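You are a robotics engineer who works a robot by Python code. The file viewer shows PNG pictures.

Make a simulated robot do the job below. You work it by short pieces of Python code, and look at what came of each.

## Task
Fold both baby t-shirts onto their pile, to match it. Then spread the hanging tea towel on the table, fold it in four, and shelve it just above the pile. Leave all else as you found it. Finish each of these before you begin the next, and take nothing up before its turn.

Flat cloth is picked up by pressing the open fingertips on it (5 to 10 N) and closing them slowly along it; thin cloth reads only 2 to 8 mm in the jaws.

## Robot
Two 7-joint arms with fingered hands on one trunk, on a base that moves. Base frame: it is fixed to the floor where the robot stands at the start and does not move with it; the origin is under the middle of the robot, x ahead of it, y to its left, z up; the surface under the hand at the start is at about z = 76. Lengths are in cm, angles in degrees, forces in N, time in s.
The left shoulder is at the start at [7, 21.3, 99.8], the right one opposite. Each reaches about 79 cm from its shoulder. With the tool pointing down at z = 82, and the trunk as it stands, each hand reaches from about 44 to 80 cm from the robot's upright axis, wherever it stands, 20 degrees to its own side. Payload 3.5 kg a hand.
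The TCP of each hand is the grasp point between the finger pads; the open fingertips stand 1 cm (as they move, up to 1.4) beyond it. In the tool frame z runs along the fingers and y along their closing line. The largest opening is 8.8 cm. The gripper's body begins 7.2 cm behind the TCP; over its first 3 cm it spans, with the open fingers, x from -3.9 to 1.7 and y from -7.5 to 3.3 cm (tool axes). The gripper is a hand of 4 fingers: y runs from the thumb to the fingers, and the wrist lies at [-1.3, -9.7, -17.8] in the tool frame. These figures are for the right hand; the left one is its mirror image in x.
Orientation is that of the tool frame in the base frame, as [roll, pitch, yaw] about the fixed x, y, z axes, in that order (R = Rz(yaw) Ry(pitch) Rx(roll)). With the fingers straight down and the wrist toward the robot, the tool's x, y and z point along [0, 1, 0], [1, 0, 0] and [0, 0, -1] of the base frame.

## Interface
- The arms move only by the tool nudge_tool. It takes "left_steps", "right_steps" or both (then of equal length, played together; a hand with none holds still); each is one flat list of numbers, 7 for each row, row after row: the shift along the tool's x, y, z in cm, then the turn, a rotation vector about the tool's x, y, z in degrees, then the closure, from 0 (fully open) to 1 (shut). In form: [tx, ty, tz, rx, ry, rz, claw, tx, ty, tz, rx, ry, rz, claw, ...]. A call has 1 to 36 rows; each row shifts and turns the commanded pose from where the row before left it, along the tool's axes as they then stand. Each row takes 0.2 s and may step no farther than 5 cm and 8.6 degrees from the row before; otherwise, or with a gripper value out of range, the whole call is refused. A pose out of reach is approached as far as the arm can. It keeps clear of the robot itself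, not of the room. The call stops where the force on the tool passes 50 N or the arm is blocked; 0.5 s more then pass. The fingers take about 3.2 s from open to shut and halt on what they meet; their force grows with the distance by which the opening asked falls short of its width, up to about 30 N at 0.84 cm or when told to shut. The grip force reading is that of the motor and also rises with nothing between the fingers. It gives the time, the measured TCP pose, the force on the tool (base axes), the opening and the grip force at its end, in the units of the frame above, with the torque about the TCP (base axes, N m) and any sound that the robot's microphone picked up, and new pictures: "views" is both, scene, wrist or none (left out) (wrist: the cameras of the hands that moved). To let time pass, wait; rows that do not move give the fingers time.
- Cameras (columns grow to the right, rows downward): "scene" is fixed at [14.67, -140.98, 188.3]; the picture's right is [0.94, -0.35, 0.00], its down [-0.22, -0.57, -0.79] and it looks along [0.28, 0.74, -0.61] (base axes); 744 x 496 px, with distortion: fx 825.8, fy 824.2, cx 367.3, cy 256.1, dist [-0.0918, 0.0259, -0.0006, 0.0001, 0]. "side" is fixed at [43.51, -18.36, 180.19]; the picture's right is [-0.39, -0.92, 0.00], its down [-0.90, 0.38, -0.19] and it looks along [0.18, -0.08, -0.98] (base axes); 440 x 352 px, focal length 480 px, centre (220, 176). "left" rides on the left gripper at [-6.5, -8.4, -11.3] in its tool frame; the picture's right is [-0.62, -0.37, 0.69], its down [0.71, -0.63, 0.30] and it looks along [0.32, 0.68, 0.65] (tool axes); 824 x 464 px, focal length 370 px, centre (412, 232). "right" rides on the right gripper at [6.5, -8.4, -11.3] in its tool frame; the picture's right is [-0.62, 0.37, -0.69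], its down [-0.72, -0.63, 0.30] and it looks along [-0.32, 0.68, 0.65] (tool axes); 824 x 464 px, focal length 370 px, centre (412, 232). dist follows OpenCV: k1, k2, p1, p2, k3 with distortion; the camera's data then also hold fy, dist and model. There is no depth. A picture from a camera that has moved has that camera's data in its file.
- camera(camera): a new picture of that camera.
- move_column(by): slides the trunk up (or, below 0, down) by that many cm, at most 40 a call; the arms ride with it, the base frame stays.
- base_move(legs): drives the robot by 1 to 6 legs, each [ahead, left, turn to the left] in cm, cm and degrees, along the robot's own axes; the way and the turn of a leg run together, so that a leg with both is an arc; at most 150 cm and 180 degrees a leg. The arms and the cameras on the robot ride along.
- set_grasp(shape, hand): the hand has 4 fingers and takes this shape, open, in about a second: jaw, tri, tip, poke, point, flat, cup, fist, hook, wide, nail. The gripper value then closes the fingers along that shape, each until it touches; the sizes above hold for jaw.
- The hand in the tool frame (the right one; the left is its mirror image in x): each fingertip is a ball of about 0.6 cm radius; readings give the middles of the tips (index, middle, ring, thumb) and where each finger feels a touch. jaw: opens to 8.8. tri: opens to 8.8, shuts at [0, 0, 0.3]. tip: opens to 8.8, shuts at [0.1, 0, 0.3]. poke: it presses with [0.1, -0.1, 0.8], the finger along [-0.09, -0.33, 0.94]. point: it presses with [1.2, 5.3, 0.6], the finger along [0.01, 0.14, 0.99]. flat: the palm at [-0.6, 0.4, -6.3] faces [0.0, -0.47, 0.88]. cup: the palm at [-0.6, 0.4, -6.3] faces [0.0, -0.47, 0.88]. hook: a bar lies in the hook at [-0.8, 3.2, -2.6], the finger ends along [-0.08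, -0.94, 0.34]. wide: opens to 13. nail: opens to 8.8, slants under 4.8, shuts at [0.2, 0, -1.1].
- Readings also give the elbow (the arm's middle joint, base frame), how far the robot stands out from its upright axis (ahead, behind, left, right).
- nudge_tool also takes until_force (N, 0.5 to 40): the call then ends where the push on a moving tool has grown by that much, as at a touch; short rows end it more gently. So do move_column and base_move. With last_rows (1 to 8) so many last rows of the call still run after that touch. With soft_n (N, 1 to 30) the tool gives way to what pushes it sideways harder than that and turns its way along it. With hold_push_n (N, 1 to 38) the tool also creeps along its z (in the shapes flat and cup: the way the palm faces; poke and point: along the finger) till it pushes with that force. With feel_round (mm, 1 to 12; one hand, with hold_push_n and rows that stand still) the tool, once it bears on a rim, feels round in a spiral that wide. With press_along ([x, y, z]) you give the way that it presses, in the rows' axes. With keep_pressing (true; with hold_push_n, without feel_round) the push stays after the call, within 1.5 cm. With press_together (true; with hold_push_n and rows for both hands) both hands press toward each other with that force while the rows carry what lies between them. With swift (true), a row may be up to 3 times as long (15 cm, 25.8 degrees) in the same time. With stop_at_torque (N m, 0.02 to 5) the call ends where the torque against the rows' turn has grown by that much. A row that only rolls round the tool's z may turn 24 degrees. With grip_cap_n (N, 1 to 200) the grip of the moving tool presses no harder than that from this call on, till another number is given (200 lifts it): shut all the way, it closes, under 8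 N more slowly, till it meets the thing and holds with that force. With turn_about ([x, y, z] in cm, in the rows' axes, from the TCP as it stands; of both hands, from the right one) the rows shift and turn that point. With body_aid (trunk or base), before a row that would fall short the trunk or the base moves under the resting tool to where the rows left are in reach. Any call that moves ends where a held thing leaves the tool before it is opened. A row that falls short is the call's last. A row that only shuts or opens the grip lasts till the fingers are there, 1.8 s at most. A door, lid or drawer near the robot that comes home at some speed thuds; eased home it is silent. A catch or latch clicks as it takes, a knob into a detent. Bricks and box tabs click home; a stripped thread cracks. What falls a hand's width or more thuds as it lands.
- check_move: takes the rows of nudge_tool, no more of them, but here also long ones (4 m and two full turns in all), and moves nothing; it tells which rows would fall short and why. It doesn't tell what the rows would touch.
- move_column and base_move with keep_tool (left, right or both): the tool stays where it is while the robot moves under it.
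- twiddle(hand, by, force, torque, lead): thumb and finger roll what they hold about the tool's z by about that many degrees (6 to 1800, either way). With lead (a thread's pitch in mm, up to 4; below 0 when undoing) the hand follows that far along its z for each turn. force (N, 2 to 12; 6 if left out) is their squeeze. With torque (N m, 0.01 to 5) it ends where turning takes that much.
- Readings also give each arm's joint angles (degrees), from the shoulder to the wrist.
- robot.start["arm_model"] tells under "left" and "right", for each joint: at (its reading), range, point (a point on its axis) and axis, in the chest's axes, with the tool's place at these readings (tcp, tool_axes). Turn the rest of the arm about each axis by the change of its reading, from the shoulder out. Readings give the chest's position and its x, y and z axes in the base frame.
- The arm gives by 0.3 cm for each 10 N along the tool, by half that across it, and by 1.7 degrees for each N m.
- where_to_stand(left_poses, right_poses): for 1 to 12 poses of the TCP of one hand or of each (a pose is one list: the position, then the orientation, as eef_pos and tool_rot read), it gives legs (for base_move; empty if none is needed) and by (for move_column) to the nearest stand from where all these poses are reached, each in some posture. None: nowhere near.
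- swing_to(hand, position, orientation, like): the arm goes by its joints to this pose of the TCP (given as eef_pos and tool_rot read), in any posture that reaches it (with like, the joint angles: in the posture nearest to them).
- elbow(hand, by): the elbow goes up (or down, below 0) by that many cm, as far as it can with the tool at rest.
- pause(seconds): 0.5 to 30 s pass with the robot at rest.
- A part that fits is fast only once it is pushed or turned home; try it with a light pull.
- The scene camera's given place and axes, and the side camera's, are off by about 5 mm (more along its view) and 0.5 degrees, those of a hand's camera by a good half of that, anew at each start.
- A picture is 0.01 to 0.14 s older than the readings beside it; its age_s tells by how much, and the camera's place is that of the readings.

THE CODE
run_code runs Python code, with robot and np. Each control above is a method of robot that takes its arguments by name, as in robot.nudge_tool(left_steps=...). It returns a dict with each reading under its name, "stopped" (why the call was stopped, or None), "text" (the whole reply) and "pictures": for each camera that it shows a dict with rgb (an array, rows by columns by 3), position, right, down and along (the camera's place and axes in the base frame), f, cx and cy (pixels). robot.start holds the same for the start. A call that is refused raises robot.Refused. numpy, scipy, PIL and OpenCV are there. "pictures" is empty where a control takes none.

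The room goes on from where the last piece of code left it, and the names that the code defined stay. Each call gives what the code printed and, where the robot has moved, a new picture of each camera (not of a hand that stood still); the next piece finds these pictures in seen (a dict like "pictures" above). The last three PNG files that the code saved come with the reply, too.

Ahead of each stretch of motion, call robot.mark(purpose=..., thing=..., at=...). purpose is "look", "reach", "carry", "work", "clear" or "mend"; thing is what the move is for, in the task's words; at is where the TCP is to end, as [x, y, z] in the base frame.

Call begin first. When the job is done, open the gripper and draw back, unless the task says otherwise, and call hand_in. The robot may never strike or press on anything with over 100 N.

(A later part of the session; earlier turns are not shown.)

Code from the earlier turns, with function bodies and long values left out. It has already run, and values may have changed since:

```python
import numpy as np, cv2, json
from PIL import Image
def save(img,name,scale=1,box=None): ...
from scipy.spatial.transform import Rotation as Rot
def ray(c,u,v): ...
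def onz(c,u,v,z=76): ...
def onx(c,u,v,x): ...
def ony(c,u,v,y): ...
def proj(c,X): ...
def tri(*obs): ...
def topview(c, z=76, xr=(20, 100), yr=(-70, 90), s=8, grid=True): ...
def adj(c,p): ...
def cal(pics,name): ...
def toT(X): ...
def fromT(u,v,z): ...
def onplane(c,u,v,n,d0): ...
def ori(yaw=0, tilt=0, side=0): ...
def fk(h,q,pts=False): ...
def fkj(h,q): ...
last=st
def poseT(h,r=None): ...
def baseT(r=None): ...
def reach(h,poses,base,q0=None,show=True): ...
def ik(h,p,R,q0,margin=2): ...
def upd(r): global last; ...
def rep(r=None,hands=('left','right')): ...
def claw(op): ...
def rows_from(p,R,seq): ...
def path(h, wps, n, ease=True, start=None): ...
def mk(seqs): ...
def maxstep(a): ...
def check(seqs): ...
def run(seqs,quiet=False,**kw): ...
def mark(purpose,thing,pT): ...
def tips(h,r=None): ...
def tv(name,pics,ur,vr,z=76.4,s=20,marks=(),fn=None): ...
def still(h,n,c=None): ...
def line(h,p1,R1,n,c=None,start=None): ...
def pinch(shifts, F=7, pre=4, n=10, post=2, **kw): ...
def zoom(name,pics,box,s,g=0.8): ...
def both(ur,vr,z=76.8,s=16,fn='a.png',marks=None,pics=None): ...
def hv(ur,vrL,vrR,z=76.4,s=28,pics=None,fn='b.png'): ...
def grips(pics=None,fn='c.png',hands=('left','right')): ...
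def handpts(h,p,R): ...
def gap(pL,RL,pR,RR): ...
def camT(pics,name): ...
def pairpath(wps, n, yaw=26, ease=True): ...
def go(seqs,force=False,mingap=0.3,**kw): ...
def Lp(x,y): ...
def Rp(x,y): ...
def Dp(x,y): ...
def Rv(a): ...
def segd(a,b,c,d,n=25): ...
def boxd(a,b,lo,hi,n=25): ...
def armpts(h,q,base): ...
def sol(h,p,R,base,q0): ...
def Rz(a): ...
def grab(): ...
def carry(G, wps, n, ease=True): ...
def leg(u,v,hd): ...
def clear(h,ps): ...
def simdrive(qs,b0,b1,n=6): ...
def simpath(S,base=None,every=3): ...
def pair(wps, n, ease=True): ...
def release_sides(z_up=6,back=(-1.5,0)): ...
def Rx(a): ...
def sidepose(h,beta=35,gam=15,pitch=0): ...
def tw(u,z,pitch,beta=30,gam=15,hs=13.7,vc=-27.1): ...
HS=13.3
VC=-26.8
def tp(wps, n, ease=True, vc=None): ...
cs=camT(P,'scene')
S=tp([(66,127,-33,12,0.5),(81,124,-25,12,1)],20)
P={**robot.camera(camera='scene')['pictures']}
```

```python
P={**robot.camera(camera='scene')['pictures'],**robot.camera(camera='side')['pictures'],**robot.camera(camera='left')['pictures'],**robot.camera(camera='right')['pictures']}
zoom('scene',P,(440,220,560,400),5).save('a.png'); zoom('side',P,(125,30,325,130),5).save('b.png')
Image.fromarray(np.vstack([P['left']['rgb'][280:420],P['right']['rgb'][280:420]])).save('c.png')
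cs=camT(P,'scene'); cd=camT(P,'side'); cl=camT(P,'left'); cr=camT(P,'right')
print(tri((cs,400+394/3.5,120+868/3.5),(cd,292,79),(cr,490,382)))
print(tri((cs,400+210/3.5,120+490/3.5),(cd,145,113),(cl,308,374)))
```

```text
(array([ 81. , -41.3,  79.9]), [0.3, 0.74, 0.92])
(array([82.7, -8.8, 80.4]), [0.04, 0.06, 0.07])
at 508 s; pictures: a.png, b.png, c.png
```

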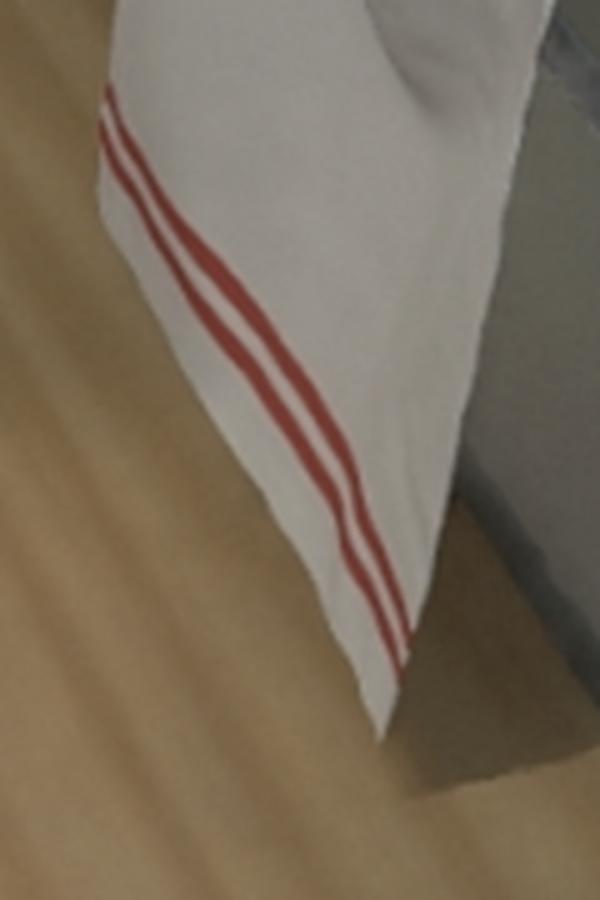

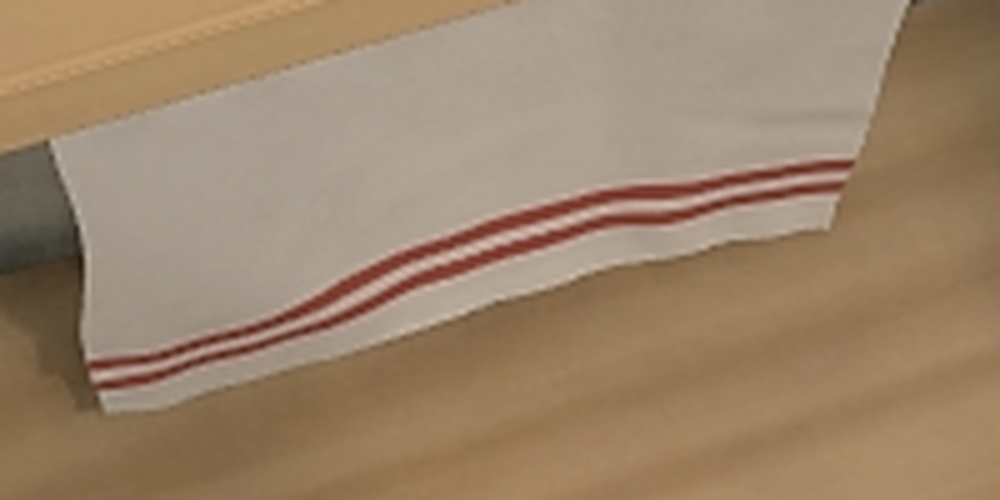

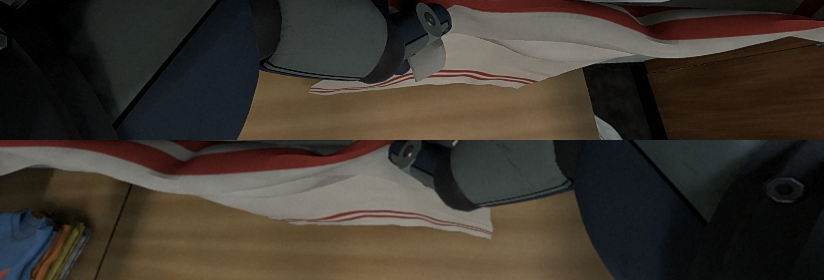

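```python
def epi(ca,pa,cb,curve,zr=(74,90)):
    zs=np.linspace(*zr,321); X=np.array([onz(ca,*pa,z) for z in zs]); uv=proj(cb,X); curve=np.array(curve,float)
    t=np.linspace(0,len(curve)-1,400); C=np.stack([np.interp(t,range(len(curve)),curve[:,i]) for i in (0,1)],1)
    d=np.linalg.norm(uv[:,None]-C[None],axis=2).min(1); i=d.argmin(); return X[i].round(1),round(d[i],1)
cur=np.array([(100,215),(135,275),(180,360),(225,440),(262,490),(310,570),(335,630),(360,685),(380,740)])/5+(440,220)
for p in [(104,412),(200,398),(300,372),(400,340),(500,303),(600,270),(700,247),(830,228)]:
    print(epi(cd,(125+p[0]/5,30+p[1]/5),cs,cur))
```

```text
(array([84. , -8.8, 77. ]), np.float64(0.0))
(array([ 81.6, -13.2,  81.8]), np.float64(0.0))
(array([ 81. , -17.6,  83. ]), np.float64(0.1))
(array([ 81.8, -22.2,  81. ]), np.float64(0.0))
(array([ 82.5, -27. ,  80. ]), np.float64(0.1))
(array([ 82.7, -31.7,  80. ]), np.float64(0.1))
(array([ 83.5, -36.9,  77.1]), np.float64(0.0))
(array([ 78.6, -39.8,  88.1]), np.float64(0.1))
at 508 s; pictures: none, as the robot has not moved
```

```python
curL=[(308,374),(330,375),(350,372),(380,367),(420,365),(460,366),(500,370),(521,373)]
curR=[(270,359),(300,364),(340,365),(380,365),(420,368),(460,374),(491,381)]
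for p in [(104,412),(200,398),(300,372),(400,340),(500,303),(600,270),(700,247),(830,228)]:
    print(epi(cd,(125+p[0]/5,30+p[1]/5),cl,curL),epi(cd,(125+p[0]/5,30+p[1]/5),cr,curR))
```

```text
(array([82.6, -9. , 81. ]), np.float64(0.1)) (array([82.2, -9.1, 82. ]), np.float64(0.1))
(array([ 82.5, -13.1,  79.4]), np.float64(0.0)) (array([ 82.3, -13.2,  79.9]), np.float64(0.1))
(array([ 83.1, -17.8,  77.3]), np.float64(0.2)) (array([ 82.6, -17.7,  78.6]), np.float64(0.0))
(array([ 83.3, -22.5,  77. ]), np.float64(0.2)) (array([ 82.9, -22.4,  78.2]), np.float64(0.0))
(array([ 83.1, -27.2,  78.6]), np.float64(0.0)) (array([ 82.7, -27.1,  79.6]), np.float64(0.1))
(array([ 82.5, -31.6,  80.6]), np.float64(0.2)) (array([ 82.4, -31.6,  80.8]), np.float64(0.1))
(array([ 81.7, -35.9,  81.8]), np.float64(0.1)) (array([ 82., -36.,  81.]), np.float64(0.1))
(array([ 80.7, -41.5,  82.1]), np.float64(0.1)) (array([ 80.5, -41.3,  82.6]), np.float64(6.5))
at 508 s; pictures: none, as the robot has not moved
```

```python
HS=13.7
S=tp([(83.2,122.8,-25,12,5),(83.2,122.2,-25,12,7),(77,118.8,-28,12,12),(72.5,114.3,-31,12,17)],17,ease=False)
check(S); simpath(S)
r=go(S,views='both')
zoom('scene',r['pictures'],(400,150,620,400),3.5).save('a.png'); zoom('side',r['pictures'],(110,0,350,160),4).save('b.png')
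```

```text
{'left_steps': (np.float64(1.8), np.float64(0.6)), 'right_steps': (np.float64(1.8), np.float64(0.6))}
every row is in reach
left fingertips at the last pose, as now bent (base frame): [[72.0, -20.2, 113.9], [70.4, -19.3, 113.5], [69.7, -18.5, 112.7], [71.1, -19.9, 114.3]]
right fingertips at the last pose, as now bent (base frame): [[69.4, -46.8, 114.2], [68.6, -47.4, 113.1], [67.5, -48.1, 112.4], [68.5, -47.1, 114.3]]
left min clear [28.8 24.4 56.8 18.4] err 0.0 [128, 46, 62, 86, 43, -31, 13]
right min clear [ 78.1  79.1 114.5  18.6] err 0.0 [127, 43, 63, 88, 41, -28, 17]
gap (np.float64(25.6), 8, 8)
t 512.3 stopped None base [ 1.490e+01 -2.860e+01  1.000e-01  1.169e+02]
  left [ 72.59 -13.16 114.17] z [-0.1  -0.85 -0.52] y [ 0.84  0.21 -0.5 ] F [-0.5, 0.1, 0.0] open 0.0 grip 16.2 q [125, 48, 69, 87, 48, -28, 10]
  right [ 72.49 -40.53 114.31] z [-0.1   0.85 -0.52] y [ 0.84 -0.21 -0.51] F [0.1, 0.0, -0.4] open 0.62 grip 16.0 q [127, 44, 65, 89, 44, -27, 17]
Traceback (most recent call last):
  File "code161", line 6, in <module>
    zoom('scene',r['pictures'],(400,150,620,400),3.5).save('a.png'); zoom('side',r['pictures'],(110,0,350,160),4).save('b.png')
                                                                     ~~~~^^^^^^^^^^^^^^^^^^^^^^^^^^^^^^^^^^^^^^^^
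  File "code13", line 3, in zoom
    im=Image.fromarray(pics[name]['rgb']).crop(box); return im.resize((int(im.width*s),int(im.height*s)),Image.LANCZOS).point(lambda v:255*(v/255)**g)
                       ~~~~^^^^^^
KeyError: 'side'
at 512 s; pictures: scene, right, left, side, a.png
```

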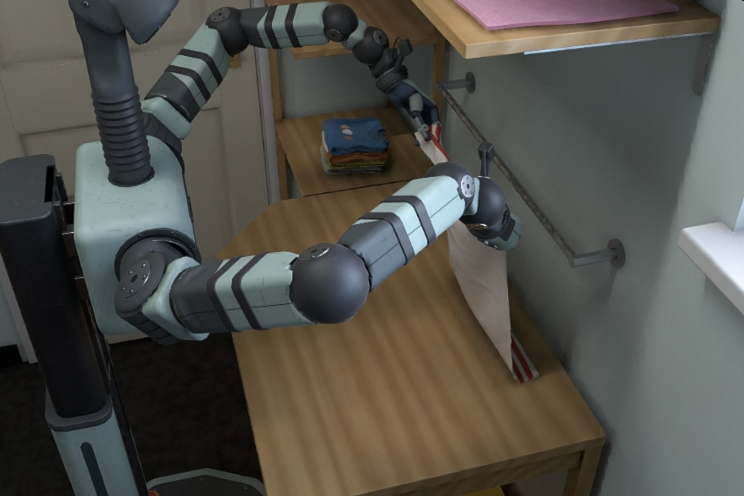

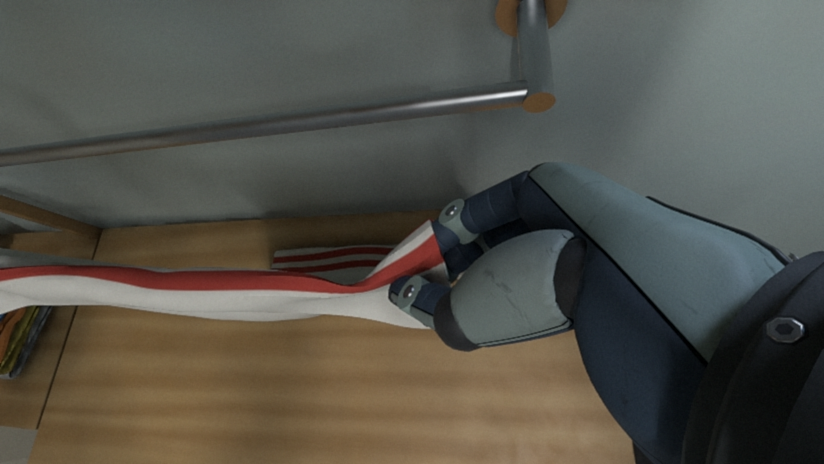

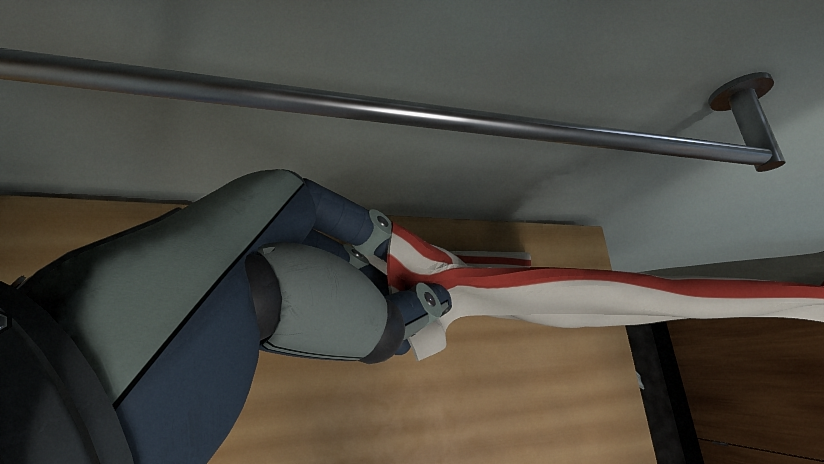

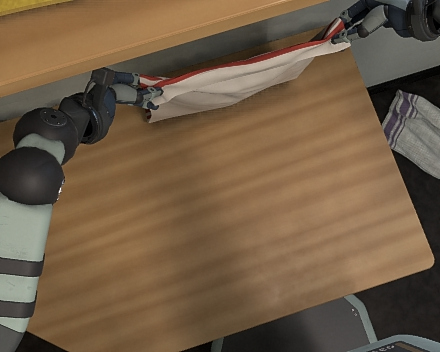

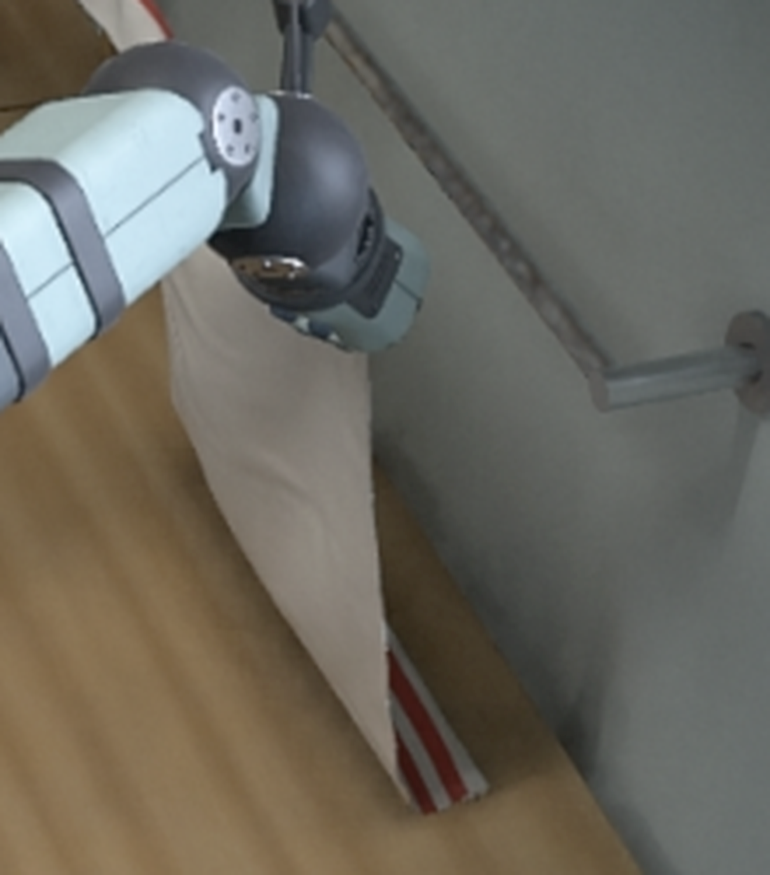

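```python
P=seen; cs=camT(P,'scene'); cl=camT(P,'left'); cr=camT(P,'right'); cd=camT(P,'side')
print(onz(cs,400+490/3.5,150+790/3.5,76.5).round(1),onz(cl,530,252,76.5).round(1),onz(cr,274,251,76.5).round(1))
print('bend',onz(cs,400+412/3.5,150+805/3.5,77.5).round(1),onz(cd,150,123,77.5).round(1),onz(cd,225,107,77.5).round(1),onz(cd,293,80,77.5).round(1))
for bu in (14.9,8,4,0):
  for ch in (117,110):
    for h,s in (('left',1),):
        q=last[h+'_joint angles']
        for (u,z,pt) in [(60,101,-36),(48,90,-42),(37,81,-48)]:
            q,e,ps=sol(h,(u,VC+s*HS,z),sidepose(h,30,12,pt),(bu,-28.6,0,ch),q); print(bu,ch,(u,z,pt),round(e,2),q.round(0),ps[3].round(0),ps[5].round(0))
```

```text
[ 87.  -41.9  76.5] [ 87.1 -43.   76.5] [86.6 -6.1 76.5]
bend [ 82.  -42.7  77.5] [81.2 -9.1 77.5] [ 79.8 -26.2  77.5] [ 81.3 -42.8  77.5]
14.9 117 (60, 101, -36) 0.0 [117.  68.  64. 121.  42. -10.  15.] [ 34.  19. 122.] [ 54.   1. 115.]
14.9 117 (48, 90, -42) 0.0 [104.  80.  53. 138.  35.   6.   5.] [ 29.  22. 117.] [ 44.   1. 104.]
14.9 117 (37, 81, -48) 0.0 [ 84.  84.  39. 139.  14.  17. -16.] [ 26.  22. 114.] [34.  1. 96.]
14.9 110 (60, 101, -36) 0.0 [126.  66.  69. 120.  51. -18.  20.] [ 34.  19. 117.] [ 54.   1. 115.]
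14.9 110 (48, 90, -42) 0.39 [109.  83.  70. 142.  49.  -4.  17.] [ 28.  22. 111.] [ 44.   1. 104.]
14.9 110 (37, 81, -48) 2.9 [154. 129.  19. 142.  82.   2.  -8.] [16. 16. 93.] [37.  3. 93.]
8 117 (60, 101, -36) 0.0 [113.  57.  64. 104.  39. -16.  11.] [ 32.  16. 123.] [ 54.   1. 115.]
8 117 (48, 90, -42) 0.0 [103.  70.  57. 124.  32.  -1.   7.] [ 27.  20. 118.] [ 44.   1. 104.]
8 117 (37, 81, -48) 0.0 [ 87.  75.  47. 130.  19.  10.  -5.] [ 24.  21. 114.] [34.  1. 96.]
8 110 (60, 101, -36) 0.0 [121.  56.  67. 102.  47. -23.  14.] [ 31.  16. 119.] [ 54.   1. 115.]
8 110 (48, 90, -42) 0.0 [114.  72.  61. 128.  43.  -7.  16.] [ 26.  20. 113.] [ 44.   1. 104.]
8 110 (37, 81, -48) 0.0 [101.  83.  51. 140.  36.   7.   6.] [ 21.  22. 109.] [34.  1. 96.]
4 117 (60, 101, -36) 0.0 [110.  51.  65.  92.  38. -21.   9.] [ 31.  14. 123.] [ 54.   1. 115.]
4 117 (48, 90, -42) 0.0 [101.  64.  58. 115.  32.  -5.   8.] [ 26.  18. 118.] [ 44.   1. 104.]
4 117 (37, 81, -48) 0.0 [ 88.  70.  50. 124.  21.   6.  -1.] [ 23.  20. 115.] [34.  1. 96.]
4 110 (60, 101, -36) 0.0 [119.  49.  66.  90.  45. -27.  11.] [ 30.  13. 119.] [ 54.   1. 115.]
4 110 (48, 90, -42) 0.0 [112.  66.  61. 119.  41. -11.  14.] [ 25.  19. 114.] [ 44.   1. 104.]
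4 110 (37, 81, -48) 0.0 [101.  76.  53. 133.  35.   3.   8.] [ 20.  21. 110.] [34.  1. 96.]
0 117 (60, 101, -36) 0.0 [108.  43.  65.  79.  38. -26.   6.] [ 29.  11. 123.] [ 54.   1. 115.]
0 117 (48, 90, -42) 0.0 [100.  58.  60. 106.  31. -10.   7.] [ 24.  17. 119.] [ 44.   1. 104.]
0 117 (37, 81, -48) 0.0 [ 88.  65.  53. 117.  22.   1.   2.] [ 21.  19. 115.] [34.  1. 96.]
0 110 (60, 101, -36) 0.0 [116.  42.  65.  77.  44. -32.   8.] [ 29.  11. 119.] [ 54.   1. 115.]
0 110 (48, 90, -42) 0.0 [111.  60.  62. 109.  39. -15.  13.] [ 23.  17. 115.] [ 44.   1. 104.]
0 110 (37, 81, -48) 0.0 [101.  70.  54. 125.  33.  -2.   9.] [ 19.  20. 111.] [34.  1. 96.]
at 512 s; pictures: none, as the robot has not moved
```

```python
S=tp([(57,98.6,-39,12,1)],12)
simpath(S)
r=go(S)
r=upd(robot.base_move(legs=[leg(1.5,-27,0)],keep_tool='both')); rep(r)
```

```text
left min clear [35.7 20.7 46.5 19. ] err 0.0 [114, 71, 64, 126, 43, -8, 15]
right min clear [ 80.8  78.5 114.5  19.3] err 0.0 [114, 65, 63, 128, 40, -3, 21]
gap (np.float64(26.3), 8, 8)
t 516.2 stopped None base [ 1.490e+01 -2.860e+01  1.000e-01  1.169e+02]
  left [ 56.91 -13.17  98.63] z [-0.17 -0.85 -0.5 ] y [ 0.76  0.21 -0.61] F [-0.3, 0.1, 0.0] open 0.0 grip 15.6 q [115, 72, 63, 127, 44, -7, 15]
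  right [ 56.98 -40.51  98.61] z [-0.18  0.85 -0.5 ] y [ 0.76 -0.2  -0.62] F [0.5, 0.1, -0.2] open 0.62 grip 16.2 q [117, 64, 60, 128, 39, -3, 22]
t 519.7 stopped None base [  1.2 -26.8  -0.2 116.8]
  left [ 56.94 -13.2   98.54] z [-0.18 -0.85 -0.5 ] y [ 0.76  0.21 -0.62] F [-0.4, -0.2, 0.1] open 0.0 grip 15.7 q [109, 49, 63, 94, 36, -20, 12]
  right [ 56.95 -40.49  98.5 ] z [-0.18  0.85 -0.5 ] y [ 0.76 -0.2  -0.62] F [0.1, 0.2, -0.5] open 0.62 grip 15.7 q [111, 48, 58, 94, 33, -20, 14]
at 520 s; pictures: scene, right, left, side
```

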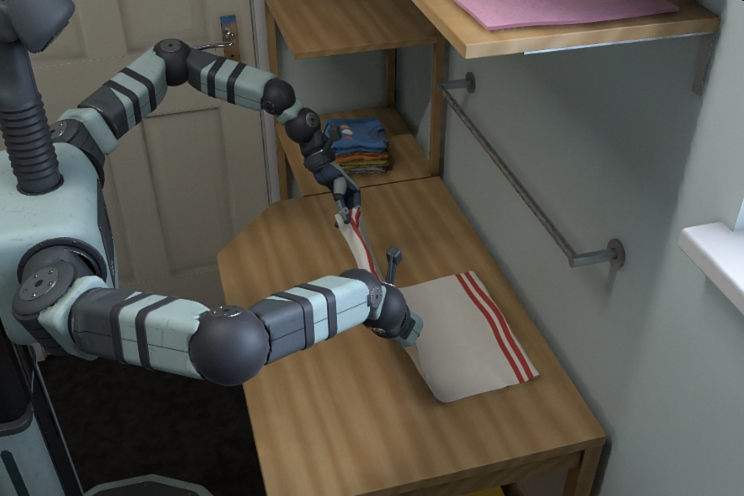

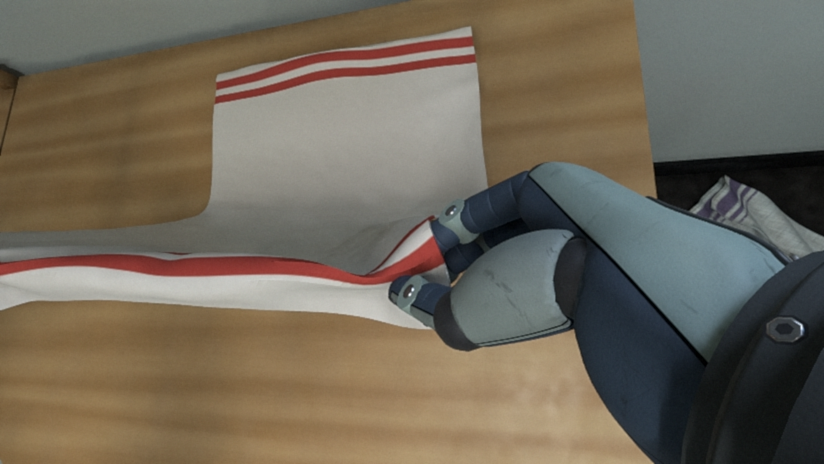

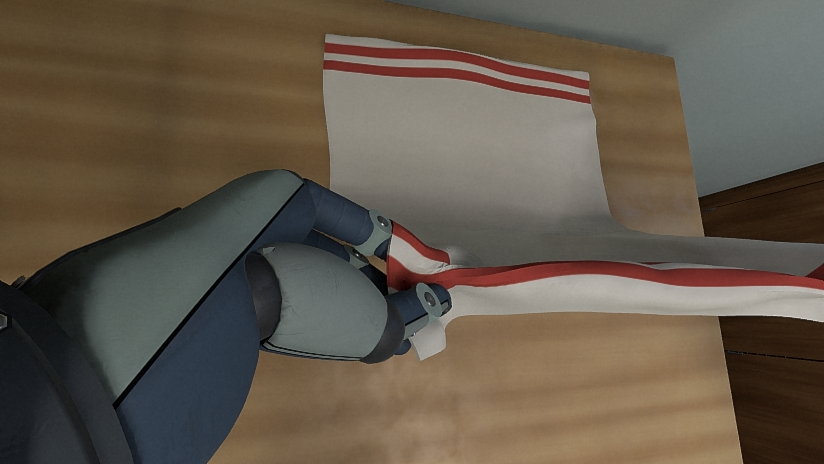

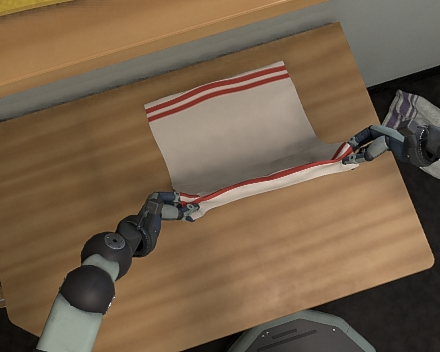

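```python
P=both((30,95),(-55,0),z=76.4,s=11,marks=[])
def fingerpts(h,p,R):
    s=-1 if h=='right' else 1
    L=[((2.3,0.3,0),0.7),((2.5,2.4,-1.8),0.9),((2.7,3.0,-4.5),1.1),((2.9,1.5,-7.5),1.2),((2.9,-2,-9),1.2),((0.8,2.6,-1.8),0.9),((-0.5,2.6,-1.8),0.9),((0,-0.7,0.3),0.7),((0,-3,-2.5),1.0)]
    return np.array([(np.array(p)+R@np.array([s*a[0],a[1],a[2]]))[2]-r for a,r in L]).round(1)
for be in (30,40,50):
  for pt in (-35,-48,-60): print(be,pt,fingerpts('left',(0,0,0),sidepose('left',be,12,pt)))
```

```text
30 -35 [-2.4 -2.9 -2.2 -0.1  2.7 -2.  -1.1 -0.5  2. ]
30 -48 [-2.1 -3.1 -2.5 -0.2  3.  -2.3 -1.7 -0.3  2.4]
30 -60 [-1.7 -3.1 -2.7 -0.4  3.2 -2.6 -2.2 -0.2  2.6]
40 -35 [-2.1 -2.5 -1.5  1.   3.9 -1.7 -1.  -0.5  2.2]
40 -48 [-1.9 -2.7 -1.9  0.6  4.  -2.1 -1.6 -0.4  2.6]
40 -60 [-1.6 -2.8 -2.3  0.2  3.9 -2.5 -2.1 -0.2  2.7]
50 -35 [-1.9 -2.1 -0.8  2.   5.  -1.4 -0.9 -0.5  2.4]
50 -48 [-1.6 -2.3 -1.4  1.4  4.9 -1.9 -1.5 -0.4  2.7]
50 -60 [-1.4 -2.5 -1.9  0.7  4.5 -2.4 -2.1 -0.3  2.8]
at 520 s; pictures: a.png
```

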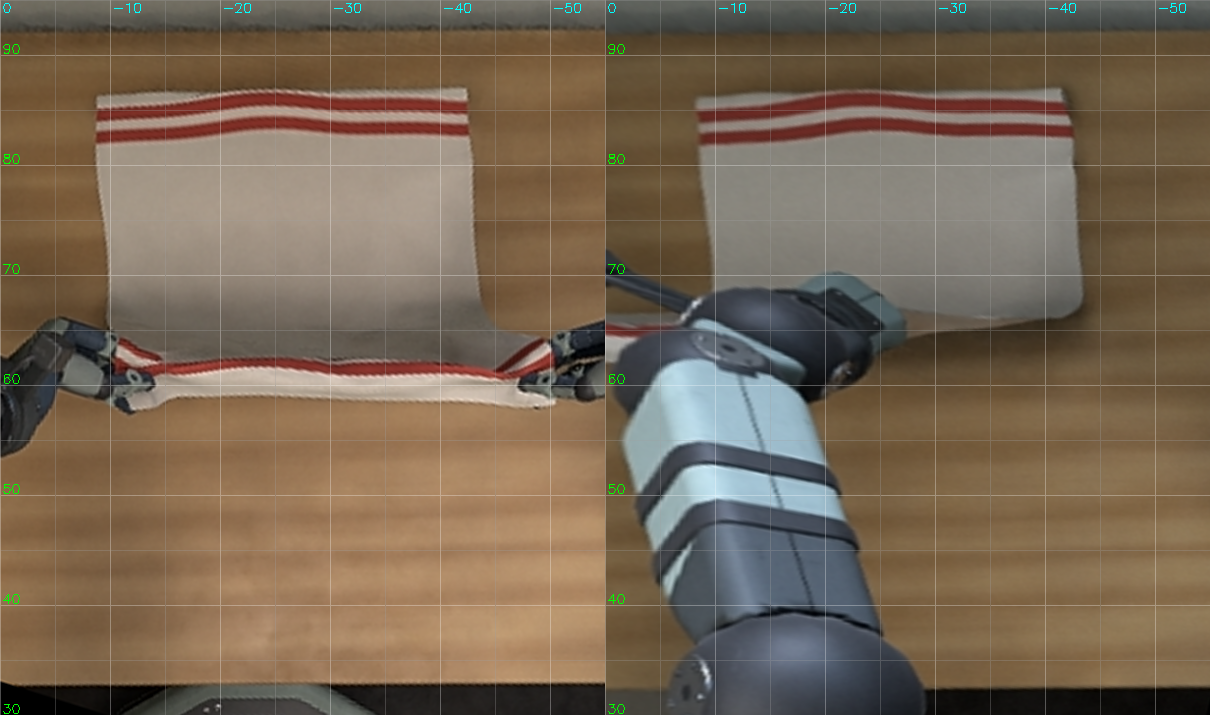

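```python
S=tp([(47.5,89,-45,12,0.52),(39.3,80.5,-52,10,1,13.9)],14)
simpath(S)
r=go(S,views='both')
P=both((28,95),(-55,0),z=76.4,s=11,marks=[])
```

```text
left min clear [45.7 24.9 46.6 30.3] err 0.0 [88, 59, 52, 112, 22, -5, 6]
right min clear [ 85.9  79.  114.9  30.5] err 0.0 [91, 58, 49, 112, 20, -5, 7]
gap (np.float64(26.2), 8, 8)
t 523.1 stopped None base [  1.2 -26.8  -0.2 116.9]
  left [ 39.23 -12.9   80.57] z [-0.3  -0.86 -0.43] y [ 0.61  0.18 -0.78] F [-0.2, -0.1, -0.1] open 0.0 grip 16.4 q [89, 61, 52, 114, 22, -4, 5]
  right [ 39.23 -40.67  80.52] z [-0.3   0.85 -0.43] y [ 0.61 -0.18 -0.77] F [0.4, 0.0, -0.1] open 0.62 grip 15.7 q [91, 58, 48, 114, 19, -3, 7]
at 523 s; pictures: scene, right, left, side, a.png
```

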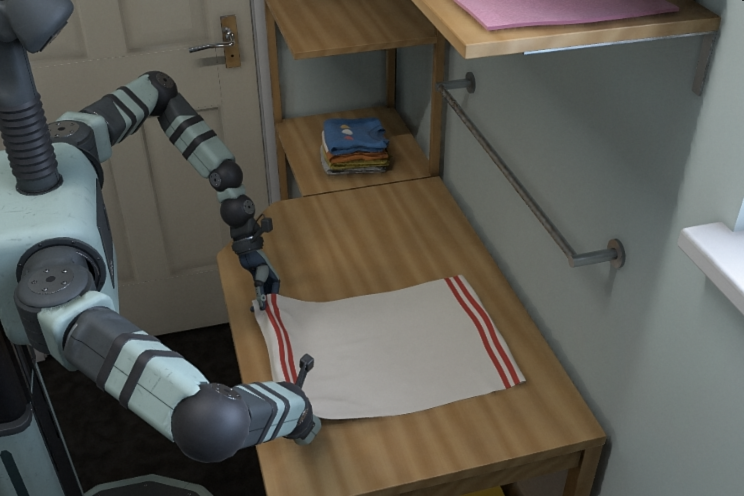

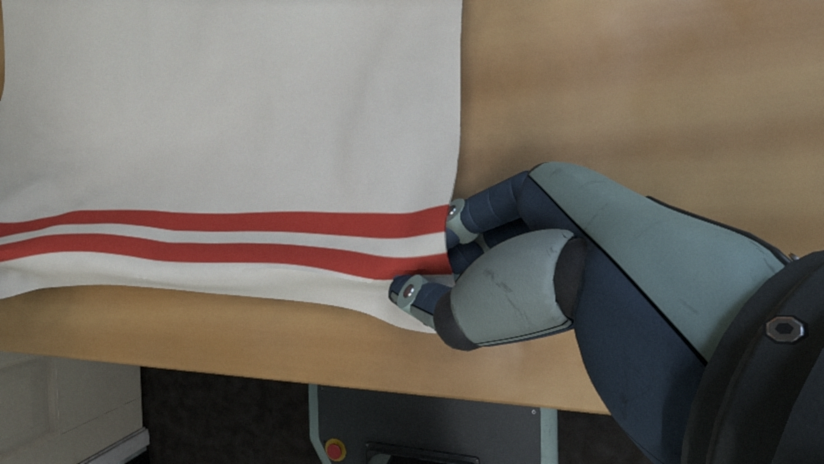

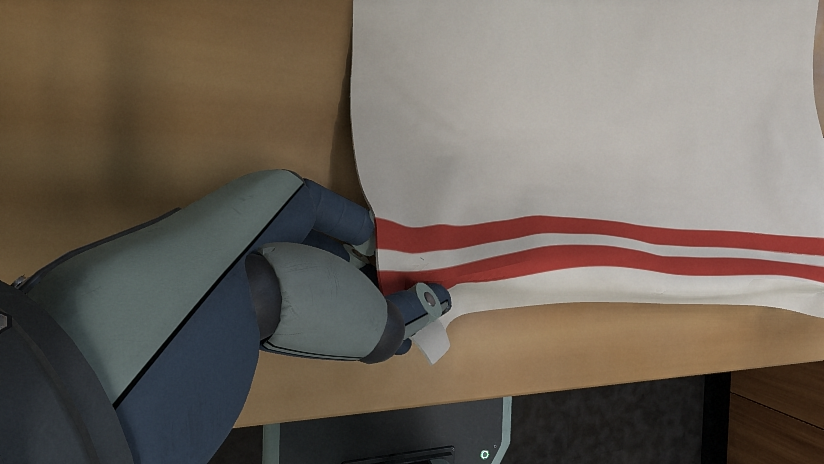

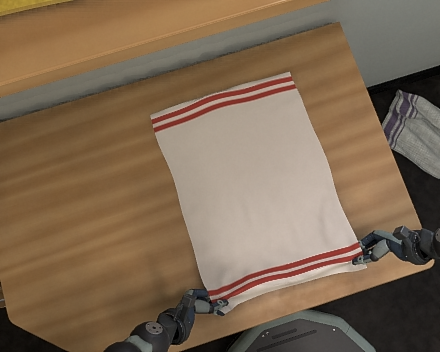

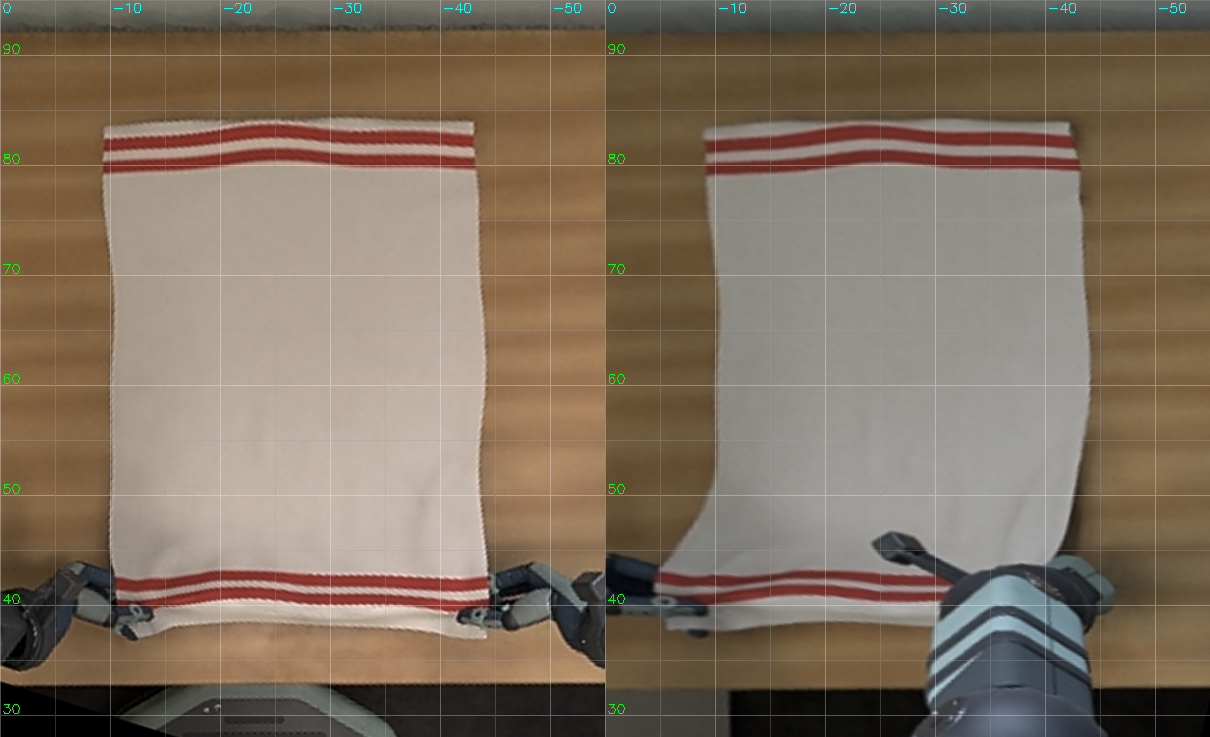

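```python
S={}
for h,s in (('left',1),('right',-1)):
    p,R=poseT(h); y=R[:,1]; Rt=ori(-s*20,0); c=claw(3.0)
    Rm=Rot.from_matrix(np.array([R,Rt])).mean(weights=[0.5,0.5]).as_matrix()
    p1=p-1.1*y+[0,0,-0.2]
    S[h]=path(h,[(p1,R,c,5),(p1+[-0.3,s*2.6,0],R,c,8),(p1+[-0.5,s*5,0.6],R,c,11),((37.5,VC+s*18.5,84),Rm,c,17),((36.6,VC+s*14.3,82.5),Rt,claw(2.4),24)],24,ease=False)
check(S); simpath(S)
mark('clear','tea towel',(36.6,VC,82.5))
r=go(S,views='both')
P=both((28,95),(-55,0),z=76.4,s=11)
```

```text
{'left_steps': (np.float64(1.07), np.float64(7.16)), 'right_steps': (np.float64(1.07), np.float64(7.13))}
every row is in reach
left fingertips at the last pose, as now bent (base frame): [[35.9, -16.7, 82.1], [35.6, -14.8, 82.4], [36.2, -13.7, 82.5], [35.3, -16.0, 82.5]]
right fingertips at the last pose, as now bent (base frame): [[33.3, -43.5, 82.3], [33.7, -45.0, 82.3], [33.8, -46.4, 82.5], [32.8, -44.3, 82.6]]
left min clear [53.9 26.6 45.3 45. ] err 0.0 [94, 50, 51, 139, 35, 54, -46]
right min clear [ 90.6  77.6 109.3  45.7] err 0.0 [96, 48, 48, 138, 31, 54, -47]
gap (np.float64(17.7), 0, 0)
t 528.6 stopped None base [  1.2 -26.8  -0.2 116.8]
  left [ 36.6  -12.46  82.43] z [ 0.    0.01 -1.  ] y [ 0.94 -0.35 -0.  ] F [-0.1, 0.2, -0.1] open 2.36 grip 0.0 q [96, 50, 48, 140, 32, 55, -47]
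  right [ 36.66 -41.07  82.57] z [-0.01 -0.   -1.  ] y [ 0.94  0.34 -0.01] F [0.6, -0.1, -0.7] open 2.44 grip 0.1 q [99, 45, 45, 140, 31, 55, -43]
at 529 s; pictures: scene, right, left, side, a.png
```

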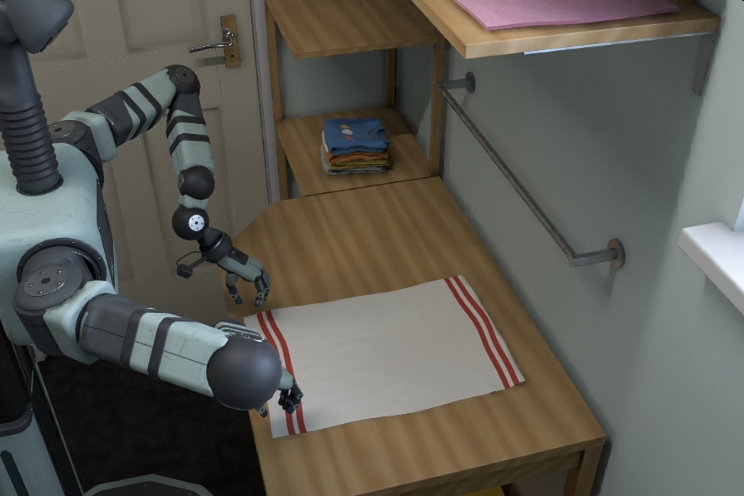

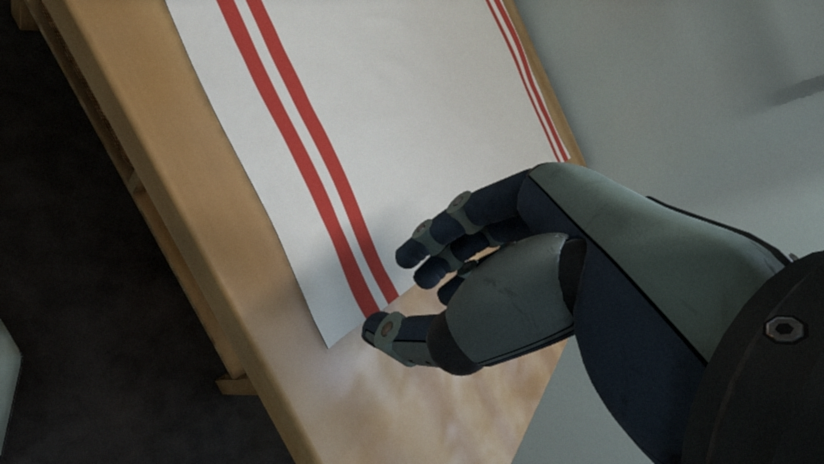

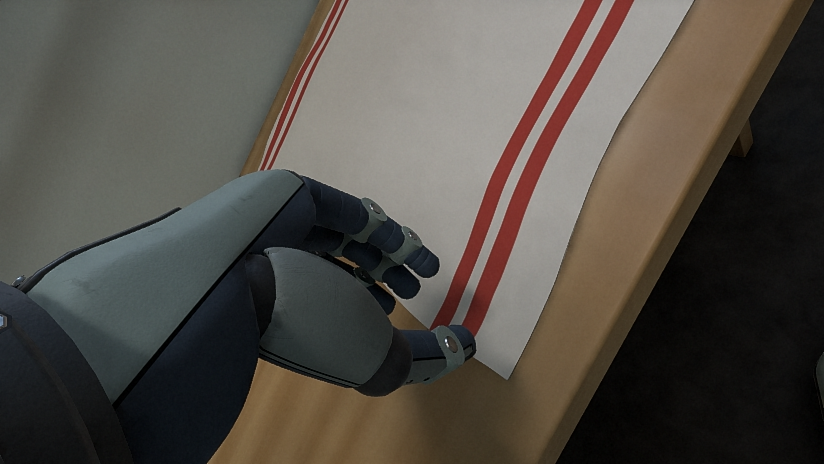

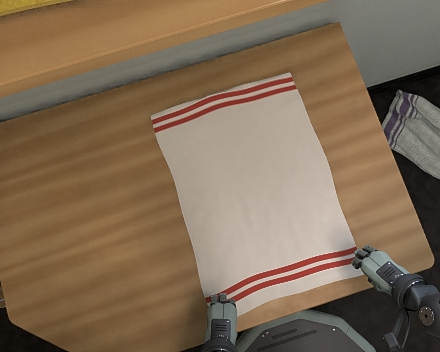

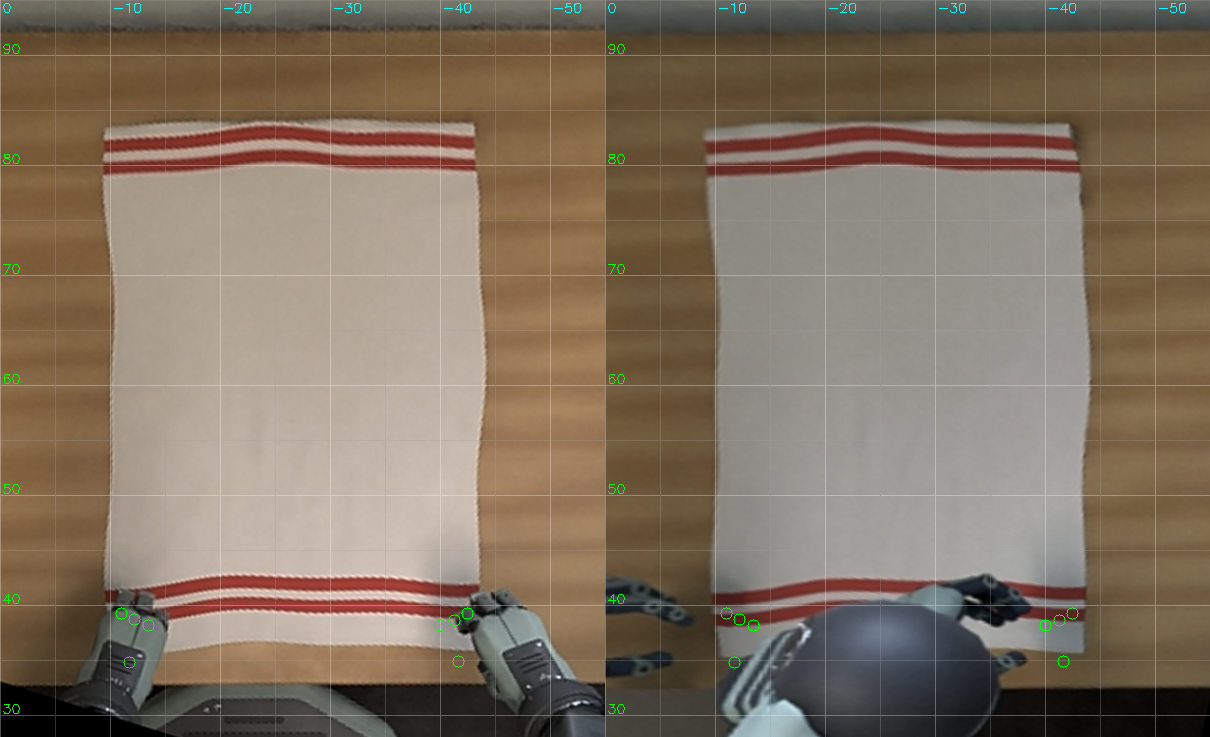

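```python
ims=[robot.camera(camera='scene')['pictures']['scene']['rgb'].astype(float) for i in range(4)]
av=np.mean(ims,0).astype(np.uint8)
A=Image.fromarray(av).crop((490,345,545,400)).resize((880,880),Image.BICUBIC)
B=Image.fromarray(av).crop((430,262,485,317)).resize((880,880),Image.BICUBIC)
Image.fromarray(np.hstack([np.array(A),np.array(B)])).point(lambda v:min(255,v*1.5)).save('a.png')
ims=[robot.camera(camera='side')['pictures']['side']['rgb'].astype(float) for i in range(4)]
Image.fromarray(np.mean(ims,0).astype(np.uint8)).crop((140,60,310,150)).resize((1360,720),Image.BICUBIC).save('b.png')
Image.fromarray(np.hstack([np.array(zoom('left',seen,(230,0,370,180),5)),np.array(zoom('right',seen,(470,0,610,180),5))])).save('c.png')
```

```text
at 529 s; pictures: a.png, b.png, c.png
```

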